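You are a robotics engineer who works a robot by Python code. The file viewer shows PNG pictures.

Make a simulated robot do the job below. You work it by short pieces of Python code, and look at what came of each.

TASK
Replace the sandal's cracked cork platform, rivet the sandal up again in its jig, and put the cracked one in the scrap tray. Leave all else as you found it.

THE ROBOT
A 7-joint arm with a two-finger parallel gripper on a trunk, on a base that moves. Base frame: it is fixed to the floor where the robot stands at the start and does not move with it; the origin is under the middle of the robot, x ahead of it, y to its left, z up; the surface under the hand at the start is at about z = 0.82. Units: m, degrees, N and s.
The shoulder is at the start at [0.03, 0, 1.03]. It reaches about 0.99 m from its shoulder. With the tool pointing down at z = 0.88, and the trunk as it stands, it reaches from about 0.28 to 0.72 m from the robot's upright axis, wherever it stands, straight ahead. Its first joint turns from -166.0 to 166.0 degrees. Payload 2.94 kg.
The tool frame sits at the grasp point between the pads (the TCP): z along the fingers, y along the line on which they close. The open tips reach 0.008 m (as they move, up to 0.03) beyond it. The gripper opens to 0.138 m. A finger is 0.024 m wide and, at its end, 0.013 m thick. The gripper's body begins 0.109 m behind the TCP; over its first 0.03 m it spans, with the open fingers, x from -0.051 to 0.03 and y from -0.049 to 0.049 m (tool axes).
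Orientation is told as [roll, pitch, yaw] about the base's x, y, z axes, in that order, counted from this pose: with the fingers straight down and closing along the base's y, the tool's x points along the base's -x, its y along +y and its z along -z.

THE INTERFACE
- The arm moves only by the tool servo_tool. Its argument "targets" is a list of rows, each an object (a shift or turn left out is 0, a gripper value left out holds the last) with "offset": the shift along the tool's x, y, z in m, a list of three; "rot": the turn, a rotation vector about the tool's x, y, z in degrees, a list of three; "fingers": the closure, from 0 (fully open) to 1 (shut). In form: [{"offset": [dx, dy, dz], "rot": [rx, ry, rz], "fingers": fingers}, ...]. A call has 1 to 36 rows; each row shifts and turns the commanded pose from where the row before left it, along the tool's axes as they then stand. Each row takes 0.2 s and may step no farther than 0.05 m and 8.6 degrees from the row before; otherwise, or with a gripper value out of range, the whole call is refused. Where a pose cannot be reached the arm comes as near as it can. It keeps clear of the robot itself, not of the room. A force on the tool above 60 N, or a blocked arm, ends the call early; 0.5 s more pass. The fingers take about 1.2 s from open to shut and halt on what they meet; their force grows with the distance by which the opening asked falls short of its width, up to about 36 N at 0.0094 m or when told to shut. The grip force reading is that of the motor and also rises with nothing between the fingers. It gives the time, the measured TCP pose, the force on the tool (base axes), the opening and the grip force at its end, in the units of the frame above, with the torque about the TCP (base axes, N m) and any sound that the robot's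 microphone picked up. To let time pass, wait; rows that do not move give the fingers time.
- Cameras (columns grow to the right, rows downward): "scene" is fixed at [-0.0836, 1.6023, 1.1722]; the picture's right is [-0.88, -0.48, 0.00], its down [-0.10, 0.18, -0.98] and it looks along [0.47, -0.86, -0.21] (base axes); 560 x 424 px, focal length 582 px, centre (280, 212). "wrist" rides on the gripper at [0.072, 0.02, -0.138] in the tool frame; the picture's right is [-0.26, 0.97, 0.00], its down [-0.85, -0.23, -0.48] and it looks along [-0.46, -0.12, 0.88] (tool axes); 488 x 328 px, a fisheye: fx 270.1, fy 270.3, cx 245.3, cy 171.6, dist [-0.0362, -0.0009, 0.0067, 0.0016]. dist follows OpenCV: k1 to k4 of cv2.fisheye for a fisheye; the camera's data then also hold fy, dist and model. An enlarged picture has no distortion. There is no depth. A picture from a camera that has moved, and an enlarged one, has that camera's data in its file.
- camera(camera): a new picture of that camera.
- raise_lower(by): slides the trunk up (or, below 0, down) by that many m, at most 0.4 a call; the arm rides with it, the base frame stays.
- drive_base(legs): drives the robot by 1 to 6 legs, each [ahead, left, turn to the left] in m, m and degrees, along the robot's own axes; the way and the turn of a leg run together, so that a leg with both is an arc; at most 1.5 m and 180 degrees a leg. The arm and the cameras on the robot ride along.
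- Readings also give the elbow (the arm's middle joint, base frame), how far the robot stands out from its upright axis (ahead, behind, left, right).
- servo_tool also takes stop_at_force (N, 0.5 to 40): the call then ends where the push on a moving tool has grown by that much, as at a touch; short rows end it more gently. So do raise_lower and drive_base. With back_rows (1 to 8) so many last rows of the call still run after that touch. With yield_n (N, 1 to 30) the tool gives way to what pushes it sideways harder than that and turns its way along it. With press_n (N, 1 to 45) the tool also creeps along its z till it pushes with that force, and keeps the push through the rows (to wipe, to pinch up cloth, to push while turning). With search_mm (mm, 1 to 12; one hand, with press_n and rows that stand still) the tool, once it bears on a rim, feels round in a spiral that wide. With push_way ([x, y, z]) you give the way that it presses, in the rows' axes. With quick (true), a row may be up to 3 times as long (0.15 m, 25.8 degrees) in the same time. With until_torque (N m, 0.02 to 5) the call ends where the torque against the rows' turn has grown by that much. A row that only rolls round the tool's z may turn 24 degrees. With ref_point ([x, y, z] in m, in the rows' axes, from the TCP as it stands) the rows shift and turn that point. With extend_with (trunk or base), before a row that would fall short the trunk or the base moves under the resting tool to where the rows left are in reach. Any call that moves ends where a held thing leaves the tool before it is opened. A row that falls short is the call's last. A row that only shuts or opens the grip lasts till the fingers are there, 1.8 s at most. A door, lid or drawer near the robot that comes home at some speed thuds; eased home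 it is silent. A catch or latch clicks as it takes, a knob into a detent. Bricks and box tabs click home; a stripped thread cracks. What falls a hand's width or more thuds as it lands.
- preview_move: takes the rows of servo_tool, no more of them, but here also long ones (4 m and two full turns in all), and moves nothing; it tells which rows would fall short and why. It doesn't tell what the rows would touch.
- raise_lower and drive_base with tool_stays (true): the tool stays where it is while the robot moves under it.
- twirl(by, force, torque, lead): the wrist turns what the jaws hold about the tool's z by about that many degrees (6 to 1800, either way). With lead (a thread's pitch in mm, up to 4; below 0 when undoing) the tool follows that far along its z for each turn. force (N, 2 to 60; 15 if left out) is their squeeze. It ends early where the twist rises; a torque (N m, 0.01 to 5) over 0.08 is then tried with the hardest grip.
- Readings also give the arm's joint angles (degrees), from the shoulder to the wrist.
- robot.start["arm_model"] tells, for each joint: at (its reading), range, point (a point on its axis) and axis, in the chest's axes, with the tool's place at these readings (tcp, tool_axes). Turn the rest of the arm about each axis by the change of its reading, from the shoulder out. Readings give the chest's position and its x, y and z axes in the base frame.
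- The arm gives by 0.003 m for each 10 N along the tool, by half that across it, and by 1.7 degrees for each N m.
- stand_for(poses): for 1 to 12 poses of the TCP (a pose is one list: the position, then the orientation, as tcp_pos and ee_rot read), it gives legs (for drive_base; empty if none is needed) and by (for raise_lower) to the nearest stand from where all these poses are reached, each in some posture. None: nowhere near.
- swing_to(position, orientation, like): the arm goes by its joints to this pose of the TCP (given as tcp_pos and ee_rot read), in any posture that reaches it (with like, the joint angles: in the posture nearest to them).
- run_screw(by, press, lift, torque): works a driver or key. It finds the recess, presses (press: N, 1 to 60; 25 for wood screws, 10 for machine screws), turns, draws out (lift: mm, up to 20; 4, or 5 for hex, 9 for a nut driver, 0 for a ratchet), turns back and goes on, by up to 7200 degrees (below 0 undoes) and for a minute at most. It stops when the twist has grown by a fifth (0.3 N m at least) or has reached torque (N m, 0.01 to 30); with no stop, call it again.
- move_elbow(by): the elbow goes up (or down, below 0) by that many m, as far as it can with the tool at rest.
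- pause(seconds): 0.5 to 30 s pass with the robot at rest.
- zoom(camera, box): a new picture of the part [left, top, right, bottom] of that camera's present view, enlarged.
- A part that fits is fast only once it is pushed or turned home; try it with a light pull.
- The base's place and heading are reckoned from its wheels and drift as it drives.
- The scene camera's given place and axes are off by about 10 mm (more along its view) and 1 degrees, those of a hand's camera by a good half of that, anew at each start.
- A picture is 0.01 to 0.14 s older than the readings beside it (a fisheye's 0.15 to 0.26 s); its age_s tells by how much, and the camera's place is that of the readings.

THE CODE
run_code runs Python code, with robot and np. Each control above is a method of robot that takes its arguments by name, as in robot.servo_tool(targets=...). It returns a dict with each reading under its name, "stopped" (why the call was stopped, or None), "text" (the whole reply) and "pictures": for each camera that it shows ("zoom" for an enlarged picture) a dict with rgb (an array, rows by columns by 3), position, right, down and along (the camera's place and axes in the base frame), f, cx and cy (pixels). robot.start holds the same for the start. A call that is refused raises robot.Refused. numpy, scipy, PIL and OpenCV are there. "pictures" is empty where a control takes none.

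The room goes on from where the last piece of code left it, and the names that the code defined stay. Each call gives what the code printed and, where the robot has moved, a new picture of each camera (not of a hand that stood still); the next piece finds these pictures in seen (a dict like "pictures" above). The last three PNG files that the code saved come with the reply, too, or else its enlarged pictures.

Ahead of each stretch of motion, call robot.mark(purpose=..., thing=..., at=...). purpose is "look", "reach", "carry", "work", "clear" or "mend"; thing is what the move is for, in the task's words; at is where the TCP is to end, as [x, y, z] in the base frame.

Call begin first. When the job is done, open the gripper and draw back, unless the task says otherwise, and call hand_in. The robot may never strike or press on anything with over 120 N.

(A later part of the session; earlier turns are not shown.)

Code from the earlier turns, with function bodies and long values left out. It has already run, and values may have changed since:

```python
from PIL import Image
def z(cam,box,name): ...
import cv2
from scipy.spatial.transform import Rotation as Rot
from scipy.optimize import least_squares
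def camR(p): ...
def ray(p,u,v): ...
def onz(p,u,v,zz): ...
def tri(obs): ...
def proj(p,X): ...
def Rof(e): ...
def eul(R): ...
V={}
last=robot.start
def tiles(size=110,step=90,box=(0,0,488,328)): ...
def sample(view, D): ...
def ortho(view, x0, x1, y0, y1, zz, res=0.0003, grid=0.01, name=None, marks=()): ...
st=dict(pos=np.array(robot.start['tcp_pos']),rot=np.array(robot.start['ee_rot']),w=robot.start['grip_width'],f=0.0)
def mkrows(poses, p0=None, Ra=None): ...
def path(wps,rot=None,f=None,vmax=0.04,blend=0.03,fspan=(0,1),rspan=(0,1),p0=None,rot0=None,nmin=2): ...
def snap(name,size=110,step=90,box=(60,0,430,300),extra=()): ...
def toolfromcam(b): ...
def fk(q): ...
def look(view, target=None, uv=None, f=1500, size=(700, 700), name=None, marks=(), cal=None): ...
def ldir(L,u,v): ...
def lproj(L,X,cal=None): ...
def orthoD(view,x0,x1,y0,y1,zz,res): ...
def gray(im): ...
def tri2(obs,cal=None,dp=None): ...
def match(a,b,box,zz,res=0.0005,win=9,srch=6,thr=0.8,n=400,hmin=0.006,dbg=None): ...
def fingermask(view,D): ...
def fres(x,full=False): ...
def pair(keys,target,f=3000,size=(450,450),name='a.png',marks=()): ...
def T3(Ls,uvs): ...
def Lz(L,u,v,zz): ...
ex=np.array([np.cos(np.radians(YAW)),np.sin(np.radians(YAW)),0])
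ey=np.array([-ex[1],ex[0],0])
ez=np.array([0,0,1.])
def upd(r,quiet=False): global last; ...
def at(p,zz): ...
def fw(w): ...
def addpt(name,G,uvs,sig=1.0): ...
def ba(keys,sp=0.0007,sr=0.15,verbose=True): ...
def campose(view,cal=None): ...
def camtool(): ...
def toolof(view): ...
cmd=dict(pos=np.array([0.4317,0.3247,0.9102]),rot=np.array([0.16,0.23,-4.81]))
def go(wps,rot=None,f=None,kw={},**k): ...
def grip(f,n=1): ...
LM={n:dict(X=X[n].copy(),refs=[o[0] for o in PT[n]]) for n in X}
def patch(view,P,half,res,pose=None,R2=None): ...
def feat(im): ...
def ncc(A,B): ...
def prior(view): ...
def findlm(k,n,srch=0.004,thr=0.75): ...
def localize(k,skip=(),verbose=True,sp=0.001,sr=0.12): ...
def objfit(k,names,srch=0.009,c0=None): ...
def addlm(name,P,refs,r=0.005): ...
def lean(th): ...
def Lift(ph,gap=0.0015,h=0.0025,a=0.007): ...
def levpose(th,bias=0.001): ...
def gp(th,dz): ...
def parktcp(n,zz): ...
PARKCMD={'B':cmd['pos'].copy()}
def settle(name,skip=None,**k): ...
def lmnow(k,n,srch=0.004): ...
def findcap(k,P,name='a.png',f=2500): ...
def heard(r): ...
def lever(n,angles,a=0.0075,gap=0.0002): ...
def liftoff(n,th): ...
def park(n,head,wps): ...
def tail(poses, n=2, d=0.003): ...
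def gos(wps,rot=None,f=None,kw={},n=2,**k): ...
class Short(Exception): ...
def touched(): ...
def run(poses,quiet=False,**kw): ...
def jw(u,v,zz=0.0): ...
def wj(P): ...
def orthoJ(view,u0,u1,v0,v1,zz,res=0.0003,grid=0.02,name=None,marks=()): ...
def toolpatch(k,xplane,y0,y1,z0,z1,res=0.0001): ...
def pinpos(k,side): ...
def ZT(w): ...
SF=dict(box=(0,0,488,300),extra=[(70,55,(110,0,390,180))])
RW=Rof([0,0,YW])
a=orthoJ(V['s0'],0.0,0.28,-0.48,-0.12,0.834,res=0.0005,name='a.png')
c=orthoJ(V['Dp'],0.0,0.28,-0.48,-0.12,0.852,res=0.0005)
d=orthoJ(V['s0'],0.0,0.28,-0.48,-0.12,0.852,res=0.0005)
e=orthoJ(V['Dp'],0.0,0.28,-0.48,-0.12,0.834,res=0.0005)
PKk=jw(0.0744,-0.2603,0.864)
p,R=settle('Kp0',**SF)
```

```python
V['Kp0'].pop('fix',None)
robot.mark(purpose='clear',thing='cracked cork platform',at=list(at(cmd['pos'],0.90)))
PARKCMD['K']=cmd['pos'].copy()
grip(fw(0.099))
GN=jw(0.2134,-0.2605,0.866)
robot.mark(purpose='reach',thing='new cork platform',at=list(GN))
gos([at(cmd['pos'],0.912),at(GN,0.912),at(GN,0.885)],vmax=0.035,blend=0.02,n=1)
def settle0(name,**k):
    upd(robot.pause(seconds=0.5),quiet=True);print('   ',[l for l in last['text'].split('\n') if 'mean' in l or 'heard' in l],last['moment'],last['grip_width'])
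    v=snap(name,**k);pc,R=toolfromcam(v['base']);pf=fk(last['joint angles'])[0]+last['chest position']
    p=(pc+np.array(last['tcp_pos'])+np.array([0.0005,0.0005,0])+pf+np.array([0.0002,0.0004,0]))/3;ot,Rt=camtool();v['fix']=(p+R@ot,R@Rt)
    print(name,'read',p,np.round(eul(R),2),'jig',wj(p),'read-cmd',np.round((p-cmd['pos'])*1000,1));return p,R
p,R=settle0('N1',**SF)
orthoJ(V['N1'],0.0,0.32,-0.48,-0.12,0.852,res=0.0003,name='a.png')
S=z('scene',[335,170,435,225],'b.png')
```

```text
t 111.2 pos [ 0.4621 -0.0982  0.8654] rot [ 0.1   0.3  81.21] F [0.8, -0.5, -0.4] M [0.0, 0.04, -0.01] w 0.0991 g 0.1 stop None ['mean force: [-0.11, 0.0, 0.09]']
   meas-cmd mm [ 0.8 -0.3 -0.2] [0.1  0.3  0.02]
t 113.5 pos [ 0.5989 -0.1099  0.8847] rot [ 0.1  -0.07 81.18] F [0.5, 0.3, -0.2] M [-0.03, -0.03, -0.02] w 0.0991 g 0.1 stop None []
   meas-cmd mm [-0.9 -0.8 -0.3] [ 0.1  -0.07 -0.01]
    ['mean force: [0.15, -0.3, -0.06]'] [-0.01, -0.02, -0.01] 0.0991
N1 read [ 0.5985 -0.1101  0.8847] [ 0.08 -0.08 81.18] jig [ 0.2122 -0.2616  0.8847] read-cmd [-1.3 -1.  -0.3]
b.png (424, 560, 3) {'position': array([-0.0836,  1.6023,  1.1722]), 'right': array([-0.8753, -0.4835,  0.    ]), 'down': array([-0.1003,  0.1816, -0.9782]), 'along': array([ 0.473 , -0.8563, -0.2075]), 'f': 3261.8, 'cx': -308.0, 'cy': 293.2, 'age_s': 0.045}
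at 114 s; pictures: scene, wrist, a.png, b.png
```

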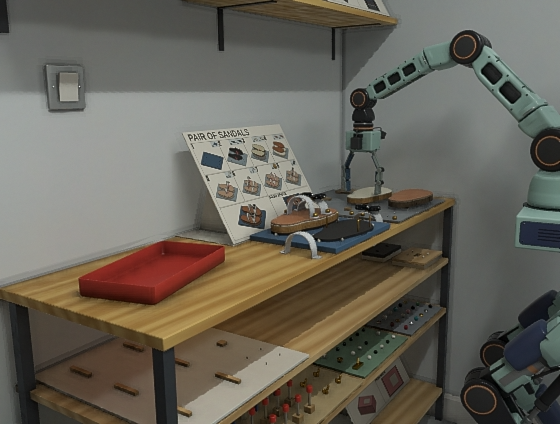

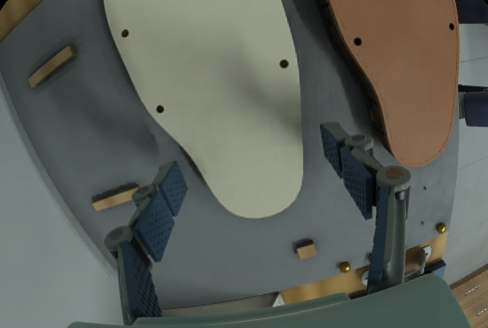

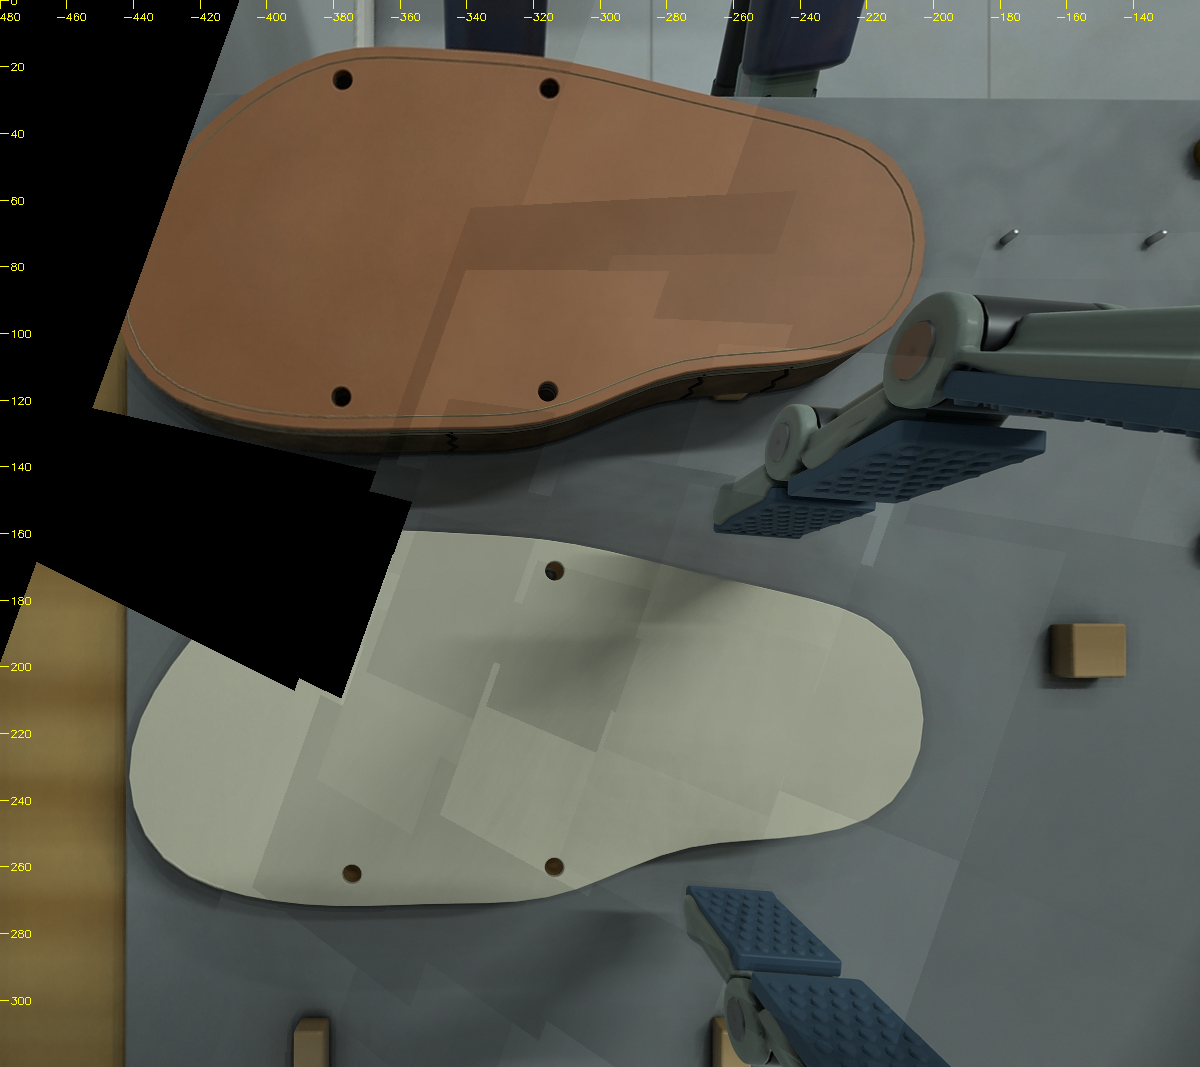

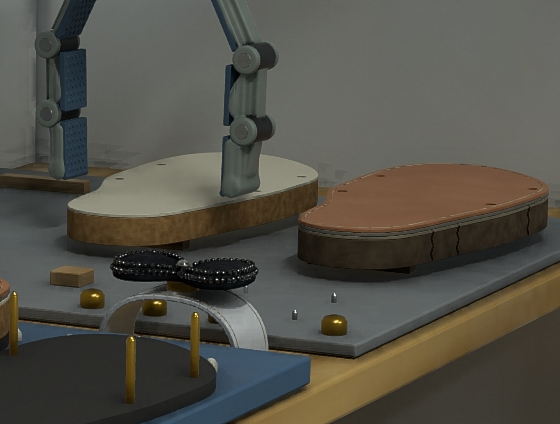

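```python
def hole(k,P,rad=0.0027,dbg=None,srch=0.003):
    # centre of a round hole's rim on the plane z=P[2]
    res=0.00008;h=int((rad+srch+0.002)/res);im=patch(V[k],np.array(P),h,res);g=cv2.GaussianBlur(np.log(im.astype(np.float32).sum(-1)+20),(0,0),1.5)
    an=np.linspace(0,2*np.pi,48,endpoint=False);ca,sa=np.cos(an),np.sin(an)
    def ring(cx,cy,r): return cv2.remap(g,(cx+r*ca).astype(np.float32)[None],(cy+r*sa).astype(np.float32)[None],cv2.INTER_LINEAR)[0]
    best=max(((np.minimum(ring(h+i,h+j,r+3)-ring(h+i,h+j,r-3),0.5).sum(),i,j,r) for i in range(-int(srch/res),int(srch/res)+1,2) for j in range(-int(srch/res),int(srch/res)+1,2) for r in (rad/res-2,rad/res+1)))
    cx,cy,r=h+best[1],h+best[2],best[3]
    for it in range(2):
        rs=r+np.arange(-7,7.1,0.5);prof=np.array([ring(cx,cy,x) for x in rs]);prof=np.exp(prof);d=np.diff(prof,axis=0).clip(0)**3;rr=((rs[1:]+rs[:-1])/2)@d/(d.sum(0)+1e-9)
        px,py=cx+rr*ca,cy+rr*sa
        q=least_squares(lambda x:np.hypot(px-x[0],py-x[1])-x[2],[cx,cy,r],loss='cauchy',f_scale=0.7);cx,cy,r=q.x
    if dbg is not None:
        im=im.copy();cv2.circle(im,(int(cx*8),int(cy*8)),int(r*8),(255,0,0),1,cv2.LINE_AA,3);dbg.append(im)
    return np.array(P)+np.array([cy-h,cx-h,0])*res,r*res
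def show(dbg,name='a.png'):
    H=max(i.shape[0] for i in dbg);Image.fromarray(np.hstack([np.pad(i,((0,H-i.shape[0]),(0,2),(0,0))) for i in dbg])).save(name)
dbg=[];HN={}
for n,uv in dict(B=(0.1712,-0.3136),D=(0.2602,-0.3137),C=(0.2622,-0.3744)).items():
    P,r=hole('N1',jw(*uv,0.852),dbg=dbg);HN[n]=P;print(n,wj(P),r)
# same holes from the earlier view, for their height
V['Kp0']['fix']=None;V['Kp0'].pop('fix')
HN0={}
for n,uv in dict(B=(0.1712,-0.316),D=(0.2602,-0.316),C=(0.2622,-0.377),A=(0.169,-0.377)).items():
    P,r=hole('Kp0',jw(*uv,0.852),dbg=dbg,srch=0.004);HN0[n]=P;print('Kp0',n,wj(P),r)
def dirto(k,P):
    o,Rc=campose(V[k]);d=Rc.T@(P-o);return d/np.linalg.norm(d)
for n in HN: print(n,wj(tri2([('N1',dirto('N1',HN[n])),('Kp0',dirto('Kp0',HN0[n]))])[0]))
show(dbg)
dbg=[];HG={}
for k,zz in [('Kg',0.8645),('Ku1',0.8737),('Ku2',0.9002)]:
    p_,R_=toolof(V[k])
    for n,uv in dict(B=(0.0155,0.1585),D=(0.103,0.1585),C=(0.105,0.0985)).items():
        P,r=hole(k,jw(*uv,zz),dbg=dbg,srch=0.002);HG[k,n]=P;print(k,n,wj(P),round(r,4),'tool',R_.T@(P-p_))
show(dbg,'b.png')
```

```text
B [ 0.1713 -0.3136  0.852 ] 0.0029063583537870434
D [ 0.2601 -0.3137  0.852 ] 0.002815301284007435
C [ 0.2621 -0.3744  0.852 ] 0.0027902095235051664
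Kp0 B [ 0.1722 -0.3138  0.852 ] 0.002383190370686552
Kp0 D [ 0.2617 -0.3138  0.852 ] 0.0028820399027108725
Kp0 C [ 0.264  -0.3744  0.852 ] 0.002901356515206604
Kp0 A [ 0.1704 -0.3741  0.852 ] 0.002378962142363914
B [ 0.1714 -0.3138  0.8531]
D [ 0.2594 -0.314   0.8537]
C [ 0.2613 -0.3739  0.854 ]
Kg B [0.0151 0.159  0.8645] 0.0029 tool [0.0582 0.0391 0.0079]
Kg D [0.1031 0.1585 0.8645] 0.003 tool [ 0.0523 -0.0487  0.0078]
Kg C [0.1051 0.0985 0.8645] 0.003 tool [ 0.112  -0.0551  0.008 ]
Ku1 B [0.0154 0.159  0.8737] 0.0029 tool [0.0585 0.0388 0.0078]
Ku1 D [0.103  0.1586 0.8737] 0.0029 tool [ 0.0524 -0.0485  0.0076]
Ku1 C [0.1046 0.099  0.8737] 0.0029 tool [ 0.1118 -0.0546  0.0076]
Ku2 B [0.0161 0.1585 0.9002] 0.0029 tool [0.0586 0.0387 0.0078]
Ku2 D [0.1032 0.1582 0.9002] 0.0028 tool [ 0.0526 -0.0482  0.0076]
Ku2 C [0.1044 0.0992 0.9002] 0.0028 tool [ 0.1114 -0.0537  0.0077]
at 114 s; pictures: a.png, b.png
```

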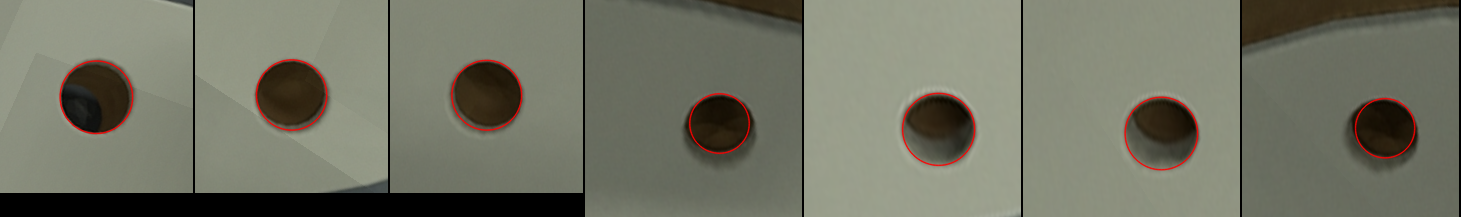

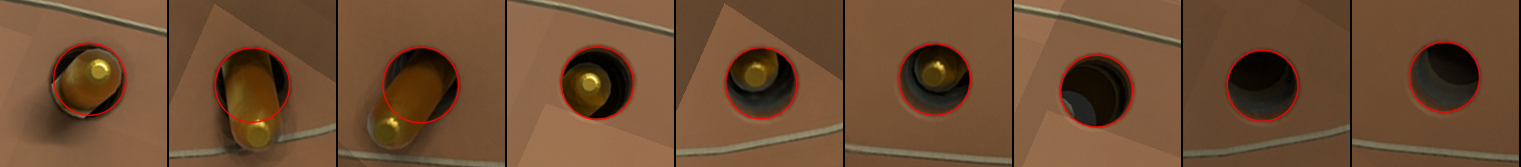

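```python
t=cmd['pos']+0.0022*ex+0.0030*ey-0.0186*ez
gos([t+0.008*ez,t],vmax=0.005,blend=0.005,n=1,f=fw(0.090),fspan=(0.3,1))
p,R=settle0('N2',**SF)
def holes(k,guess,zz,srch=0.003,dbg=None):
    p_,R_=toolof(V[k]);out={}
    for n,P in guess.items():
        Q,r=hole(k,at(P,zz),dbg=dbg,srch=srch);out[n]=Q;print(k,n,wj(Q),round(r,4),'tool',R_.T@(Q-p_))
    return out
H=holes('N2',HN,0.8537);print(np.linalg.norm(H['B']-H['D']))
S=z('scene',[350,180,400,215],'b.png')
```

```text
t 116.1 pos [ 0.6026 -0.1062  0.8673] rot [ 0.29 -0.16 81.22] F [0.6, -0.4, -0.5] M [-0.02, 0.02, -0.01] w 0.09 g 0.0 stop None []
   meas-cmd mm [0.4 0.1 0.9] [ 0.29 -0.16  0.03]
    ['mean force: [0.25, 0.44, 0.23]'] [-0.03, 0.02, -0.02] 0.09
N2 read [ 0.6028 -0.1066  0.8667] [ 0.3  -0.16 81.23] jig [ 0.2162 -0.2577  0.8667] read-cmd [ 0.6 -0.3  0.3]
N2 B [ 0.171  -0.3134  0.8537] 0.0029 tool [0.0589 0.0409 0.0131]
N2 D [ 0.2588 -0.3136  0.8537] 0.0027 tool [ 0.0526 -0.0467  0.0126]
N2 C [ 0.2608 -0.3735  0.8537] 0.0027 tool [ 0.1122 -0.0531  0.0124]
0.08780438690206005
b.png (424, 560, 3) {'position': array([-0.0836,  1.6023,  1.1722]), 'right': array([-0.8753, -0.4835,  0.    ]), 'down': array([-0.1003,  0.1816, -0.9782]), 'along': array([ 0.473 , -0.8563, -0.2075]), 'f': 6523.6, 'cx': -784.0, 'cy': 374.4, 'age_s': 0.035}
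at 117 s; pictures: scene, wrist, b.png
```

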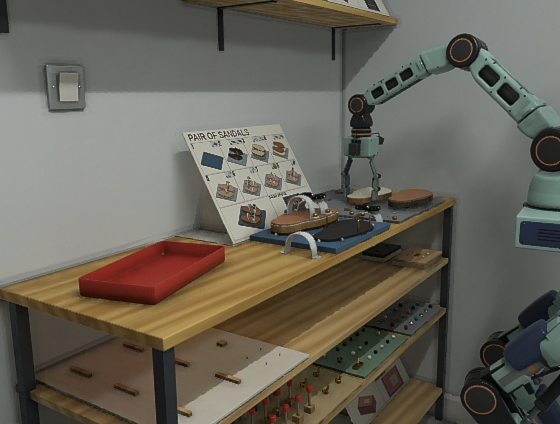

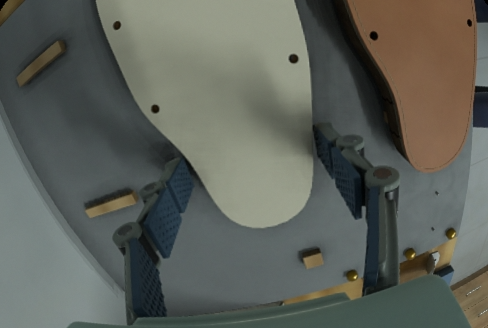

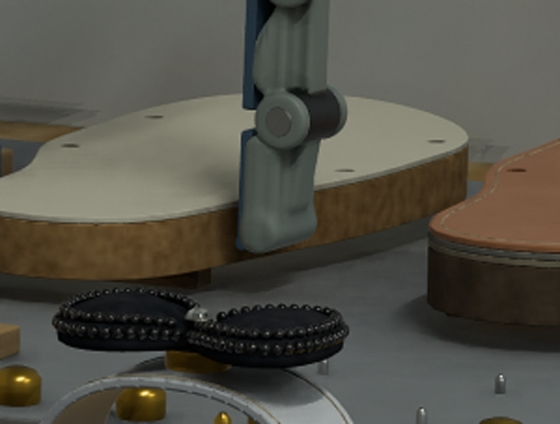

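```python
t=cmd['pos']+RW@np.array([0.0004,0.0017,0.0006])
run([(t,RW,fw(0.086)),(t,RW,fw(0.086))]);grip(fw(0.068))
p,R=settle0('Ng',**SF)
H=holes('Ng',H,0.8537);print(np.linalg.norm(H['B']-H['D']),np.linalg.norm(H['C']-H['D']))
```

```text
t 117.4 pos [ 0.6013 -0.1095  0.8658] rot [ 0.17 -0.09 81.32] F [-0.1, 0.6, 0.0] M [-0.02, 0.01, 0.0] w 0.086 g 0.0 stop None []
   meas-cmd mm [ 0.8 -3.  -0. ] [ 0.17 -0.09  0.13]
t 118.1 pos [ 0.6013 -0.1098  0.8662] rot [ 0.22 -0.08 81.32] F [-0.5, -0.8, 0.0] M [0.0, 0.02, 0.02] w 0.082 g 35.9 stop None ['mean force: [0.13, 0.11, 0.25]']
   meas-cmd mm [ 0.8 -3.3  0.4] [ 0.22 -0.08  0.13]
    ['mean force: [-0.14, -0.79, 0.51]'] [-0.02, 0.03, 0.0] 0.082
Ng read [ 0.6013 -0.1084  0.8663] [ 0.24 -0.08 81.33] jig [ 0.2149 -0.2597  0.8663] read-cmd [ 0.8 -2.   0.5]
Ng B [ 0.1719 -0.3148  0.8537] 0.0029 tool [0.0581 0.0389 0.0127]
Ng D [ 0.2598 -0.3149  0.8537] 0.0027 tool [ 0.0518 -0.0488  0.0124]
Ng C [ 0.2619 -0.3749  0.8537] 0.0027 tool [ 0.1115 -0.0552  0.0123]
0.08789199929321755 0.06006240105643542
at 119 s; pictures: scene, wrist, 1584_zoom.png, 1585_zoom.png, 1586_zoom.png
```

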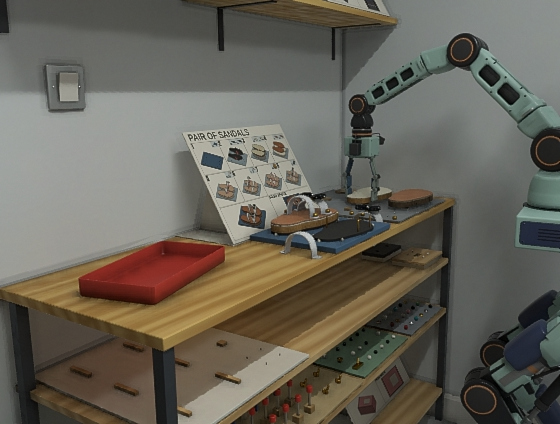

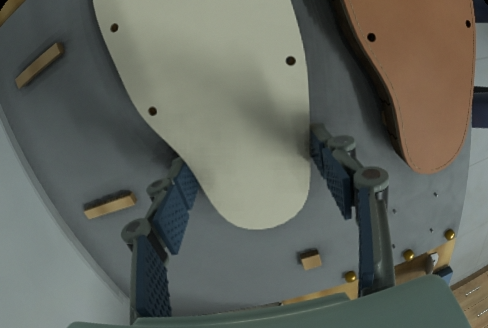

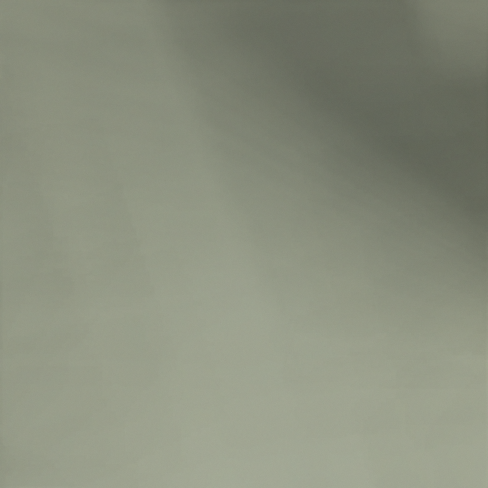

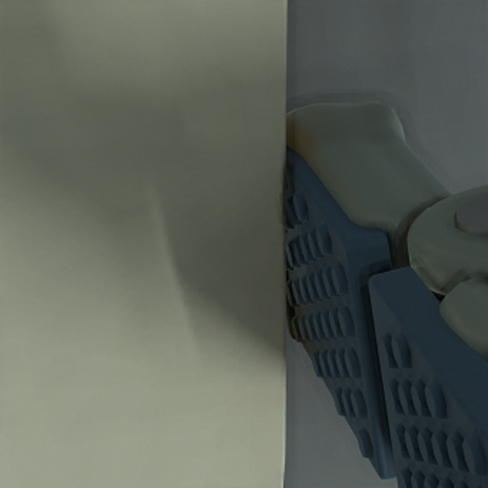

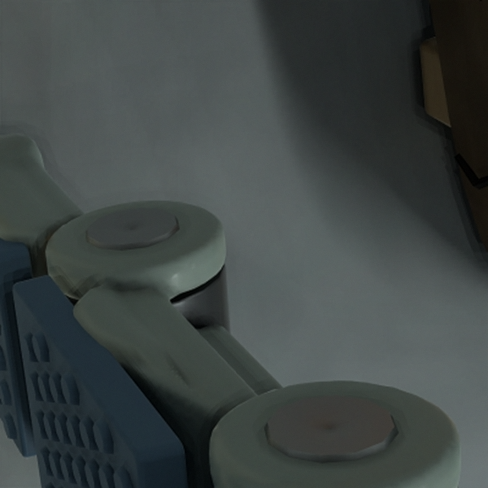

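```python
def patchb(view,P,half,res,e1,e2):
    g=np.arange(-half,half+1)*res;o,Rc=campose(view);D=(P+g[:,None,None]*e1+g[None,:,None]*e2-o)@Rc
    return sample(view,D/np.linalg.norm(D,axis=-1,keepdims=True))
def basis(n):
    n=n/np.linalg.norm(n);e2=np.cross(n,[1.,0,0]);e2/=np.linalg.norm(e2);return np.cross(e2,n),e2
def find2(k,lm,srch=0.004,thr=0.75,ref=None):
    v=V[k];P=lm['X'];o,Rc=campose(v)
    if (Rc.T@(P-o))[2]<=0: return None
    refs=[r for r in lm['refs'] if r!=k]
    if not refs: return None
    ref=ref or min(refs,key=lambda r:np.linalg.norm(campose(V[r])[0]-o))
    e1,e2=basis(lm.get('n',ez));res=0.0002;h=int(lm.get('r',0.005)/res);S_=int(srch/res);pad=10
    key=('tpl',ref,tuple(np.round(P,5)),tuple(np.round(campose(V[ref])[0],5)))
    if lm.get('key')!=key: lm['key']=key;lm['A']=np.ascontiguousarray(feat(patchb(V[ref],P,h+pad,res,e1,e2))[pad:-pad,pad:-pad])
    B=feat(patchb(v,P,h+S_+pad,res,e1,e2))[pad:-pad,pad:-pad];m=ncc(lm['A'],np.ascontiguousarray(B))
    if m is None or m[0]<thr: return None
    d=Rc.T@(P+(m[2]*e1+m[1]*e2)*res-o);return d/np.linalg.norm(d),m[0]
def loc2(k,LMs,sp=0.001,sr=0.12,verbose=True):
    v=V[k];v.pop('fix',None);p0,Rr=toolfromcam(v['base']);ot,Rt=camtool()
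    for it in range(2):
        ob={n:m[0] for n,lm in LMs.items() for m in [find2(k,lm,0.005 if it==0 else 0.0015)] if m}
        def pose(e):
            R=Rot.from_rotvec(e[:3]).as_matrix()@Rr;return p0+e[3:]+R@ot,R@Rt
        def res(e):
            o,Rc=pose(e);r=[]
            for n,d in ob.items():
                c=Rc.T@(LMs[n]['X']-o);r+=list((c/np.linalg.norm(c)-d)/0.0005)
            return np.r_[r,e[:3]/np.radians(sr),e[3:]/sp]
        q=least_squares(res,np.zeros(6),loss='soft_l1',x_scale=0.001);q=least_squares(res,q.x,loss='cauchy',f_scale=1.5,x_scale=0.001);v['fix']=pose(q.x)
    r=np.linalg.norm(res(q.x)[:-6].reshape(-1,3),axis=1);good=[n for n,e in zip(ob,r) if e<2.5];v['obs']={n:ob[n] for n in good};p,R=toolof(v)
    if verbose: print(k,'jig',wj(p),np.round(eul(R),2),'n',len(good),'/',len(ob),'rms',round(float(np.sqrt(np.mean(r[r<2.5]**2))),2) if good else None,'corr',np.round(q.x[3:]*1000,1),np.round(np.degrees(q.x[:3]),2))
    return p,R
GK=pair(['K1','Iu','Tu'],jw(0.14,0.13,0.868),f=1800,size=(650,420),name='a.png')
orthoJ(V['K1'],0.11,0.26,0.05,0.20,0.866,res=0.00015,grid=0.01,name='b.png',marks=[])
for n in ['capoB','stoB1','stoB2','stoA2','ftoA2','ftoB1','jig1','jig2','peg1','peg2']: print(n,wj(LM[n]['X']))
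```

```text
capoB [0.1365 0.1581 0.8699]
stoB1 [0.1447 0.1501 0.8735]
stoB2 [0.1447 0.1661 0.8734]
stoA2 [0.1428 0.113  0.87  ]
ftoA2 [0.1427 0.1161 0.8657]
ftoB1 [0.1441 0.1473 0.8659]
jig1 [ 0.     -0.      0.8329]
jig2 [0.     0.2997 0.8329]
peg1 [0.025  0.0553 0.8369]
peg2 [0.0192 0.2328 0.8369]
at 119 s; pictures: a.png, b.png
```

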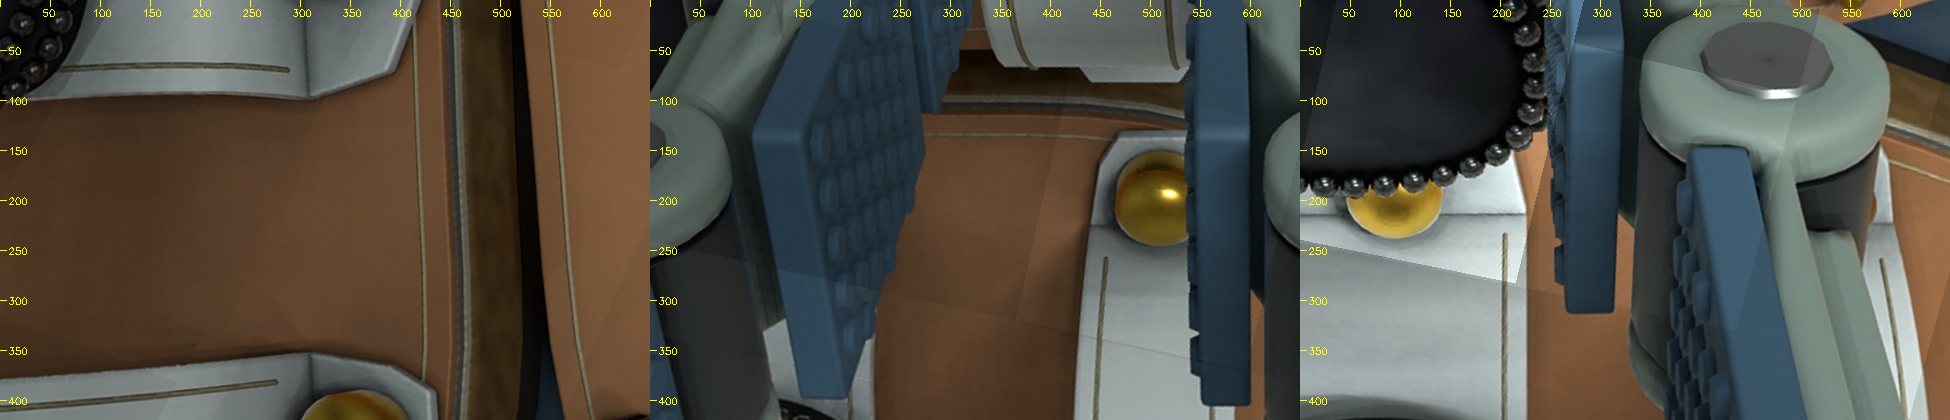

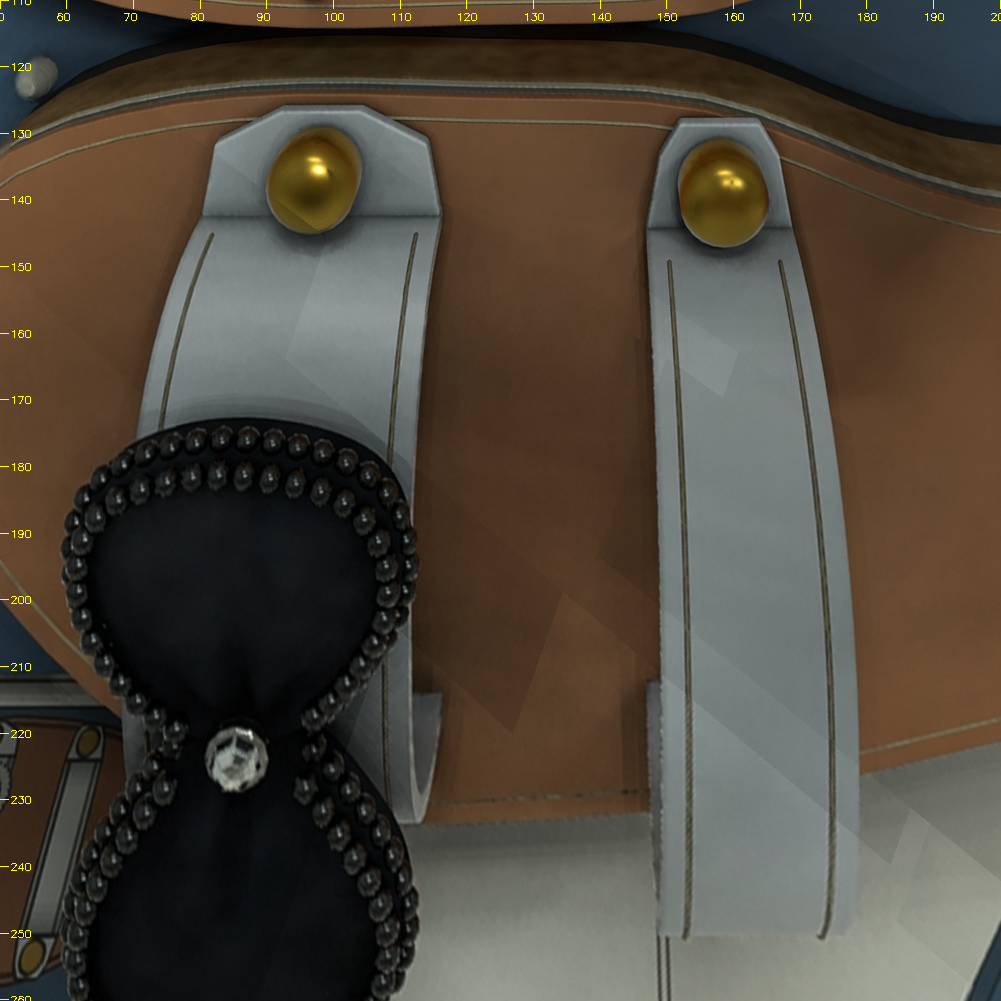

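```python
def viaK(k,u,v,z0,z1):
    o,_=campose(V[k]);P=jw(u,v,z0);return o+(P-o)*(z1-o[2])/(z0-o[2])
LK={}
for n,(c,r_,zz,rad) in dict(stoA1=(212,233,0.870,0.004),stoA2=(416,233,0.870,0.004),stoB1=(669,260,0.8735,0.004),stoB2=(780,260,0.8735,0.004),capoA=(314,180,0.870,0.008),capoB=(723,193,0.870,0.008),gem=(237,758,0.9108,0.006),ftoA1=(202,215,0.866,0.004),ftoA2=(441,215,0.866,0.004),ftoB1=(647,228,0.866,0.004),ftoB2=(793,228,0.866,0.004),farA=(441,693,0.864,0.004),farB=(647,680,0.864,0.004)).items():
    LK[n]=dict(X=viaK('K1',0.11+r_*0.00015,0.05+c*0.00015,0.866,zz),refs=['K1'],r=rad)
for n,uv in dict(ih1=(0.025,0.304),ih2=(0.097,0.3055)).items(): LK[n]=dict(X=viaK('K1',*uv,0.863,0.822),refs=['K1'],r=0.008)
print({n:np.round(wj(l['X'])*1000,1).tolist() for n,l in LK.items()})
for k in ['K2','K3','Kg','Ku1','Ku2']: loc2(k,LK)
# card points: sweep depth between K1 and Kg
im=orthoJ(V['K1'],0.225,0.36,0.0,0.34,0.8645,res=0.0004,grid=0);g=gray(im);msk=np.zeros(g.shape,np.uint8);msk[15:-15,15:int(0.055/0.0004)]=1;msk[15:-15,int(0.19/0.0004):int(0.27/0.0004)]=1;msk[int(0.065/0.0004):-15,15:int(0.19/0.0004)]=1
cs=cv2.goodFeaturesToTrack(g,40,0.02,22,mask=msk,blockSize=9)[:,0];card=[]
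o1=campose(V['K1'])[0]
for c,r_ in cs:
    best=None
    for zz in np.arange(0.82,0.93,0.006):
        P=viaK('K1',0.225+r_*0.0004,c*0.0004,0.8645,zz);m=find2('Kg',dict(X=P,refs=['K1'],n=ez-0.7*ex,r=0.006),0.002,0.85)
        if m and (best is None or m[1]>best[0]): best=(m[1],P,m[0])
    if best:
        Xp,e=tri2([('K1',dirto('K1',best[1])),('Kg',best[2])])
        if np.linalg.norm(e[0])<0.0002: card.append(Xp)
card=np.array(card);cj=np.array([wj(c) for c in card]);print(len(card));co=np.linalg.lstsq(np.c_[cj[:,0],cj[:,1],np.ones(len(cj))],cj[:,2],rcond=None)[0];print(co,np.round((cj[:,2]-np.c_[cj[:,0],cj[:,1],np.ones(len(cj))]@co)*1000,1))
Image.fromarray(im).save('a.png')
```

```text
{'stoA1': [142.7, 83.0, 870.0], 'stoA2': [142.7, 113.0, 870.0], 'stoB1': [144.6, 150.0, 873.5], 'stoB2': [144.6, 166.0, 873.5], 'capoA': [134.9, 98.0, 870.0], 'capoB': [136.8, 158.1, 870.0], 'gem': [179.6, 98.6, 910.8], 'ftoA1': [142.2, 80.3, 866.0], 'ftoA2': [142.3, 116.2, 866.0], 'ftoB1': [144.2, 147.0, 866.0], 'ftoB2': [144.2, 169.0, 866.0], 'farA': [215.8, 115.9, 864.0], 'farB': [213.8, 147.1, 864.0], 'ih1': [22.6, 338.5, 822.0], 'ih2': [109.8, 340.4, 822.0]}
K2 jig [0.059  0.2141 0.8698] [ 0.29  0.15 81.24] n 12 / 15 rms 1.17 corr [ 0.5  1.  -0.2] [ 0.15  0.09 -0.08]
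K3 jig [0.059  0.2141 0.8709] [ 0.27  0.12 81.24] n 13 / 15 rms 1.26 corr [ 0.   0.4 -1.7] [ 0.13  0.16 -0.02]
Kg jig [0.0593 0.214  0.8712] [ 0.19  0.1  81.24] n 12 / 15 rms 1.06 corr [-0.1  0.4 -1.8] [ 0.13  0.14 -0.01]
Ku1 jig [0.0589 0.2143 0.8807] [ 0.27 -0.01 81.23] n 12 / 15 rms 0.99 corr [ 1.   0.7 -1.1] [ 0.13  0.15 -0.02]
Ku2 jig [0.06   0.2141 0.9067] [ 0.21  0.02 81.22] n 14 / 14 rms 0.61 corr [ 0.7  0.2 -1.5] [ 0.05  0.08 -0.07]
17
[1.7172 0.0107 0.4093] [-0.6  0.2 -1.3  0.6 -0.5  0.1 -0.4 -0.2 -0.2  1.6  0.3 -0.5  1.5 -0.1  0.3 -0.9  0.2]
at 119 s; pictures: a.png
```

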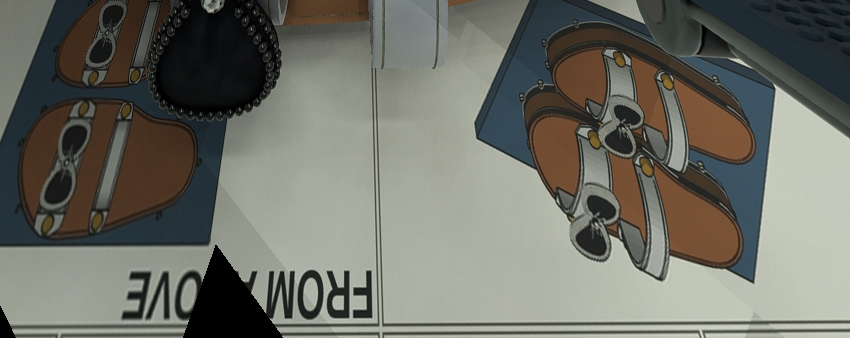

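```python
ncard=(ez-1.717*ex)/np.linalg.norm(ez-1.717*ex)
for i,c in enumerate(card): LK['card%d'%i]=dict(X=c,refs=['K1'],n=ncard,r=0.006)
def ba2(keys,LMs,anchor,spx=0.0015):
    names=[n for n in LMs if sum(n in V[k].get('obs',{}) for k in keys)>=2];X0=np.array([LMs[n]['X'] for n in names]);ot,Rt=camtool()
    pri={k:toolfromcam(V[k]['base']) for k in keys};x0=[]
    for k in keys:
        p,R=toolof(V[k]);x0+=list(Rot.from_matrix(R@pri[k][1].T).as_rotvec())+list(p-pri[k][0])
    a0=toolof(V[anchor])[0]
    def pose(k,e):
        R=Rot.from_rotvec(e[:3]).as_matrix()@pri[k][1];return pri[k][0]+e[3:]+R@ot,R@Rt
    def res(x):
        Xs=dict(zip(names,x[6*len(keys):].reshape(-1,3)));r=[]
        for i,k in enumerate(keys):
            e=x[6*i:6*i+6];o,Rc=pose(k,e)
            for n,d in V[k]['obs'].items():
                if n in Xs: c=Rc.T@(Xs[n]-o);r+=list((c/np.linalg.norm(c)-d)/0.0004)
            r+=list(e[:3]/np.radians(0.1))+list(e[3:]/0.001)
        for n,x_ in zip(names,X0): r+=list((Xs[n]-x_)/(0.003 if n.startswith('card') else LMs[n].get('sig',0.0005)))
        return np.array(r)
    q=least_squares(res,np.r_[x0,X0.ravel()],loss='soft_l1',x_scale=0.001)
    for i,k in enumerate(keys):
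        V[k]['fix']=pose(k,q.x[6*i:6*i+6]);p,R=toolof(V[k]);print(k,wj(p),np.round(eul(R),2),len(V[k]['obs']))
    for n,x_ in zip(names,q.x[6*len(keys):].reshape(-1,3)): LMs[n]['X']=x_
    print('cost',q.cost,len(q.fun))
KV=['K2','Kg','Ku1','Ku2']
for k in KV: loc2(k,LK,verbose=False)
V['K1']['obs']={n:dirto('K1',l['X']) for n,l in LK.items()}
ba2(['K1']+KV,LK,'K1')
for n,l in LK.items(): l['refs']=['K1']+[k for k in ['Kg','Ku1','Ku2'] if n in V[k]['obs']]
rows=[]
for k in ['K1','Kg','Ku1']:
    rows.append(np.hstack([patchb(V[k],jw(u,v,0.8727),60,0.00008,ex,ey) for u,v in [(0.016,0.1585),(0.1035,0.1585),(0.1055,0.0985)]]))
im=cv2.resize(np.vstack(rows),None,fx=2,fy=2,interpolation=cv2.INTER_CUBIC)
for i in range(3):
    for j in range(3): cv2.drawMarker(im,(j*242+121,i*242+121),(255,0,0),cv2.MARKER_CROSS,9,1)
Image.fromarray(im).save('a.png')
```

```text
K1 [0.0589 0.2138 0.9136] [ 0.15  0.26 81.28] 32
K2 [0.0586 0.2141 0.8699] [ 0.18  0.19 81.27] 29
Kg [0.0589 0.214  0.8714] [ 0.1   0.16 81.26] 29
Ku1 [0.0586 0.2143 0.8809] [ 0.17  0.04 81.26] 29
Ku2 [0.0597 0.214  0.907 ] [ 0.14  0.09 81.26] 31
cost 16.825754748118303 576
at 119 s; pictures: a.png
```

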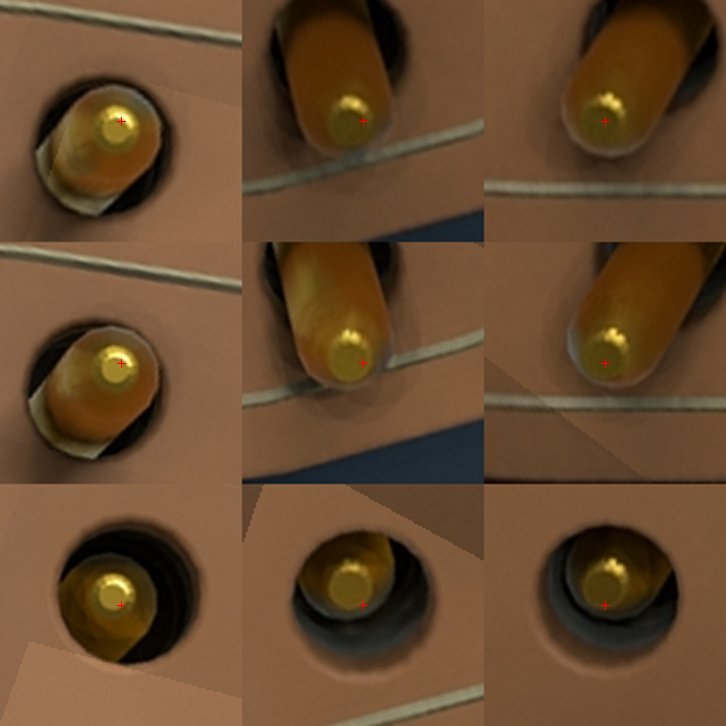

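```python
POST={'B':jw(0.0157,0.1583),'D':jw(0.1037,0.1581),'C':jw(0.1056,0.0982),'A':jw(0.0137,0.0983)}
HV=jw(0.0588,0.2134,0.908)
robot.mark(purpose='carry',thing='new cork platform',at=list(at(HV,0.872)))
gos([at(cmd['pos'],0.935),jw(0.085,-0.02,0.952),at(HV,0.95),at(HV,0.916)],vmax=0.04,blend=0.035,n=0)
gos([HV],vmax=0.004,n=1)
upd(robot.pause(seconds=0.5));snap('Nh',**SF);p,R=loc2('Nh',LK)
PAT={'B':np.array([0,0,0.]),'D':np.array([0.088,0,0]),'C':np.array([0.090,-0.060,0]),'A':np.array([-0.002,-0.060,0])}
def inhand(k,guess,zt,srch=0.003,name='a.png'):
    # holes on the part's top face; guess in tool axes; returns rays and plain estimates
    p,R=toolof(V[k]);dbg=[];out={}
    for n,g in guess.items():
        P=p+R@np.array([g[0],g[1],zt]);Q,r=hole(k,P,dbg=dbg,srch=srch);out[n]=Q;print(n,'jig',wj(Q),'r',round(r,4),'tool',R.T@(Q-p),'to post mm',np.round((wj(POST[n])-wj(Q))[:2]*1000,2))
    show(dbg,name);return out
HT={'B':(0.0581,0.0389),'D':(0.0518,-0.0488),'C':(0.1115,-0.0552)}
H=inhand('Nh',HT,0.0125);print(np.linalg.norm(H['B']-H['D']),np.linalg.norm(H['C']-H['D']))
S=z('scene',[305,195,385,250],'b.png');S=z('scene',[345,205,385,235],'c.png')
```

```text
t 122.5 pos [0.4858 0.3755 0.916 ] rot [-0.01 -0.13 81.25] F [-0.2, -0.3, -1.3] M [0.05, -0.03, 0.01] w 0.082 g 35.0 stop None []
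   meas-cmd mm [ 2.4 -0.  -0. ] [-0.01 -0.13  0.06]
t 123.6 pos [0.4845 0.3746 0.9082] rot [ 0.08 -0.2  81.25] F [0.8, -0.5, 0.3] M [0.06, -0.01, 0.01] w 0.082 g 36.0 stop None []
   meas-cmd mm [ 1.1 -0.9  0.2] [ 0.08 -0.2   0.06]
t 124.1 pos [0.4846 0.3749 0.9081] rot [ 0.08 -0.22 81.25] F [0.7, 0.7, -0.7] M [0.04, -0.01, 0.01] w 0.082 g 35.7 stop None ['mean force: [-0.12, -0.08, -1.01]']
Nh jig [0.0597 0.2138 0.9062] [ 0.04 -0.06 81.19] n 31 / 31 rms 0.29 corr [-0.3  1.  -1.9] [-0.16 -0.02 -0.06]
B jig [0.0166 0.1587 0.8937] r 0.0029 tool [0.0581 0.0388 0.0125] to post mm [-0.94 -0.37]
D jig [0.1046 0.1585 0.8937] r 0.0028 tool [ 0.0518 -0.0489  0.0125] to post mm [-0.88 -0.38]
C jig [0.1066 0.0984 0.8936] r 0.0029 tool [ 0.1116 -0.0553  0.0125] to post mm [-0.97 -0.16]
0.08794659537246964 0.06014439198983011
b.png (424, 560, 3) {'position': array([-0.0836,  1.6023,  1.1722]), 'right': array([-0.8753, -0.4835,  0.    ]), 'down': array([-0.1003,  0.1816, -0.9782]), 'along': array([ 0.473 , -0.8563, -0.2075]), 'f': 4077.3, 'cx': -175.0, 'cy': 138.5, 'age_s': 0.023}
c.png (424, 560, 3) {'position': array([-0.0836,  1.6023,  1.1722]), 'right': array([-0.8753, -0.4835,  0.    ]), 'down': array([-0.1003,  0.1816, -0.9782]), 'along': array([ 0.473 , -0.8563, -0.2075]), 'f': 8154.5, 'cx': -910.0, 'cy': 100.0, 'age_s': 0.023}
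at 124 s; pictures: scene, wrist, a.png, b.png, c.png
```

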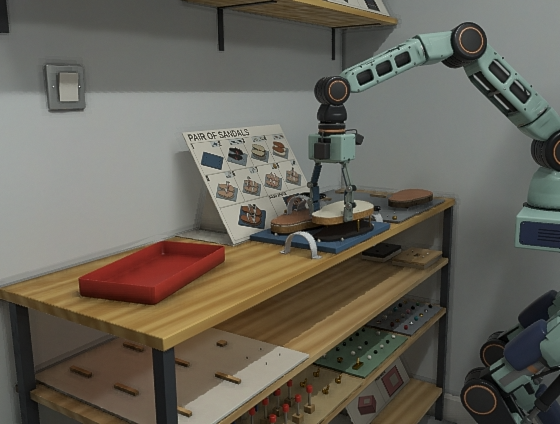

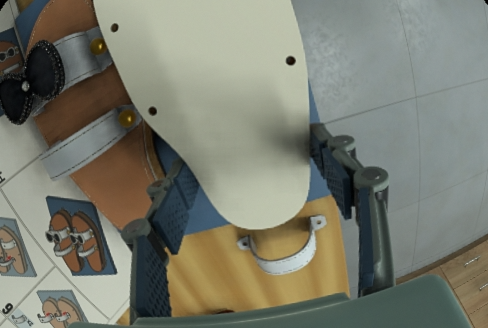

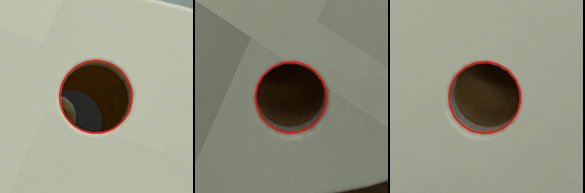

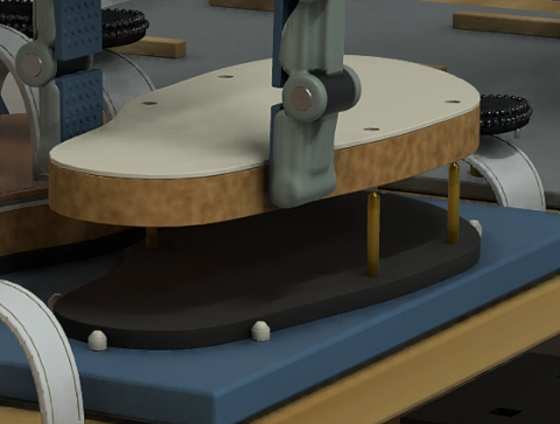

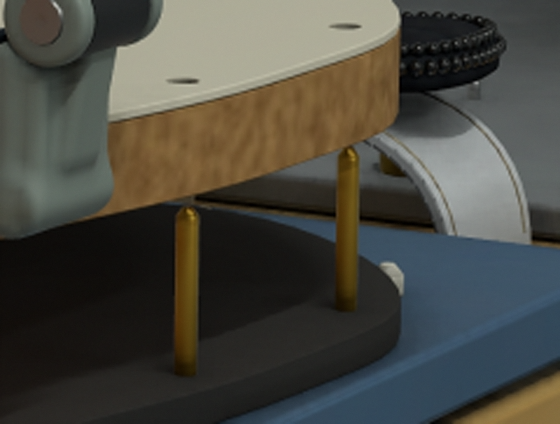

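```python
d=-0.0008*ex-0.0003*ey
go([cmd['pos']+d-0.002*ez,cmd['pos']+d-0.039*ez],vmax=0.004,blend=0.002,kw=dict(stop_at_force=5))
upd(robot.pause(seconds=0.5));snap('Nd',**SF);p,R=loc2('Nd',LK)
H=inhand('Nd',HT,0.0125)
S=z('scene',[305,195,385,250],'b.png');S=z('scene',[345,210,385,240],'c.png')
```

```text
t 127.1 pos [0.4833 0.3759 0.8729] rot [ 0.14 -0.09 81.19] F [0.8, 0.4, 0.6] M [0.04, 0.07, 0.01] w 0.082 g 35.8 stop stopped in row 12: the force on the tool changed by as much as was asked; the commanded pose now lies on the row's line, as far along as the tool got ["stopped in row 12: the force on the tool changed by as much as was asked; the commanded pose now lies on the row's line, as far along as the tool got"]
   meas-cmd mm [ 0.7  0.6 -0.3] [ 0.14 -0.09  0.  ]
t 127.6 pos [0.4833 0.3759 0.8729] rot [ 0.14 -0.09 81.2 ] F [-0.2, -0.4, -0.5] M [0.01, 0.05, -0.01] w 0.082 g 36.1 stop None ['mean force: [0.24, 0.1, 0.08]']
Nd jig [0.0588 0.2138 0.872 ] [ 0.14 -0.07 81.18] n 29 / 32 rms 0.29 corr [ 0.1 -0.  -0.8] [-0.02  0.   -0.02]
B jig [0.0157 0.1587 0.8596] r 0.003 tool [0.0582 0.0388 0.0125] to post mm [-0.03 -0.35]
D jig [0.1039 0.1586 0.8594] r 0.003 tool [ 0.0517 -0.0491  0.0125] to post mm [-0.2  -0.47]
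C jig [0.1059 0.0983 0.8593] r 0.003 tool [ 0.1117 -0.0556  0.0125] to post mm [-0.27 -0.05]
b.png (424, 560, 3) {'position': array([-0.0836,  1.6023,  1.1722]), 'right': array([-0.8753, -0.4835,  0.    ]), 'down': array([-0.1003,  0.1816, -0.9782]), 'along': array([ 0.473 , -0.8563, -0.2075]), 'f': 4077.3, 'cx': -175.0, 'cy': 138.5, 'age_s': 0.034}
c.png (424, 560, 3) {'position': array([-0.0836,  1.6023,  1.1722]), 'right': array([-0.8753, -0.4835,  0.    ]), 'down': array([-0.1003,  0.1816, -0.9782]), 'along': array([ 0.473 , -0.8563, -0.2075]), 'f': 8154.5, 'cx': -910.0, 'cy': 30.0, 'age_s': 0.034}
at 128 s; pictures: scene, wrist, a.png, b.png, c.png
```

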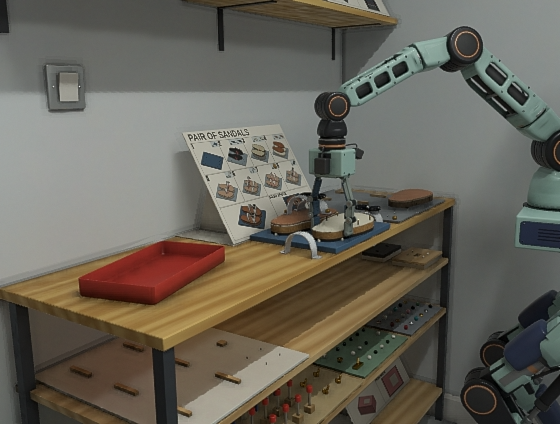

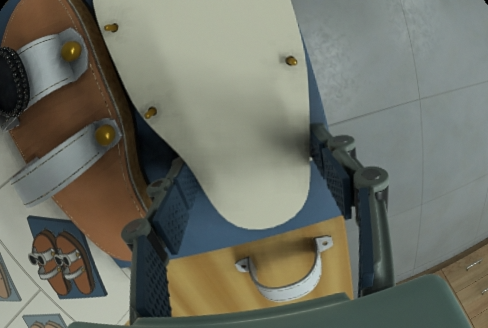

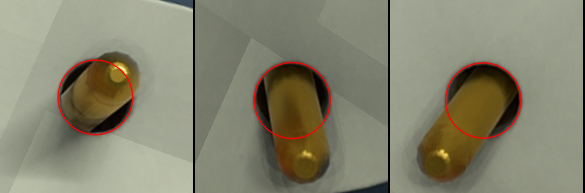

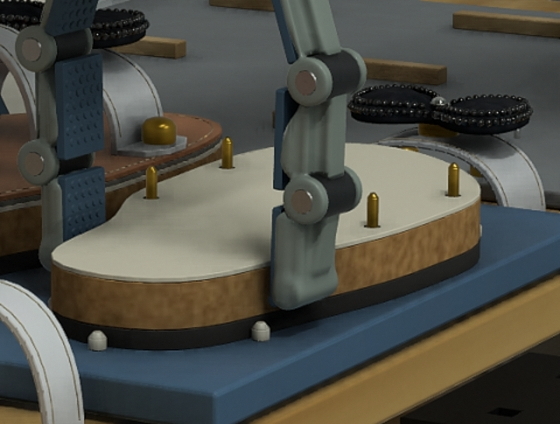

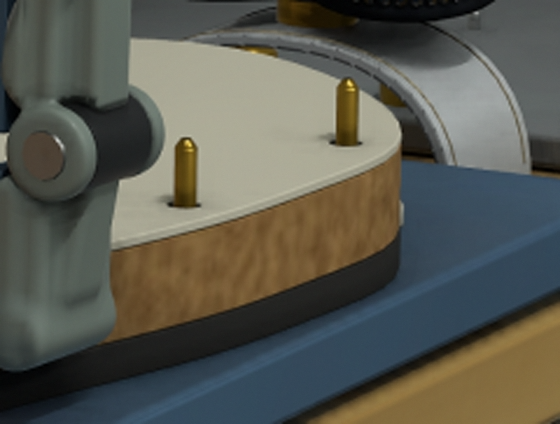

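```python
robot.mark(purpose='clear',thing='new cork platform',at=list(at(cmd['pos'],0.92)))
grip(fw(0.097))
dbg=[];HF={}
for k in ['N1','Ng']:
    for n,uv in dict(B=(0.0315,-0.3152),D=(0.1195,-0.3155),C=(0.1212,-0.3757),A=(0.0295,-0.3753)).items():
        P,r=hole(k,jw(*uv,0.858),dbg=dbg,srch=0.004);HF[k,n]=P;print(k,n,wj(P),round(r,4))
print([np.linalg.norm(HF['N1',a]-HF['N1',b]) for a,b in ['BD','AC','AB','CD']])
show(dbg)
```

```text
t 128.3 pos [0.4827 0.3756 0.8728] rot [ 0.16 -0.09 81.2 ] F [0.5, 0.2, -0.1] M [-0.02, 0.0, -0.01] w 0.0963 g 0.2 stop None ['mean force: [-0.22, -0.19, -0.1]']
   meas-cmd mm [ 0.2  0.3 -0.4] [ 0.16 -0.09  0.01]
N1 B [ 0.0321 -0.3158  0.858 ] 0.0029
N1 D [ 0.1199 -0.3162  0.858 ] 0.003
N1 C [ 0.1214 -0.3762  0.858 ] 0.0029
N1 A [ 0.0296 -0.3757  0.858 ] 0.0029
Ng B [ 0.0325 -0.3171  0.858 ] 0.0029
Ng D [ 0.1203 -0.3174  0.858 ] 0.003
Ng C [ 0.1219 -0.3773  0.858 ] 0.0029
Ng A [ 0.0302 -0.377   0.858 ] 0.0029
[np.float64(0.08778461079824204), np.float64(0.09179686622997778), np.float64(0.05997278153472723), np.float64(0.05993770785271616)]
at 128 s; pictures: scene, wrist, a.png
```

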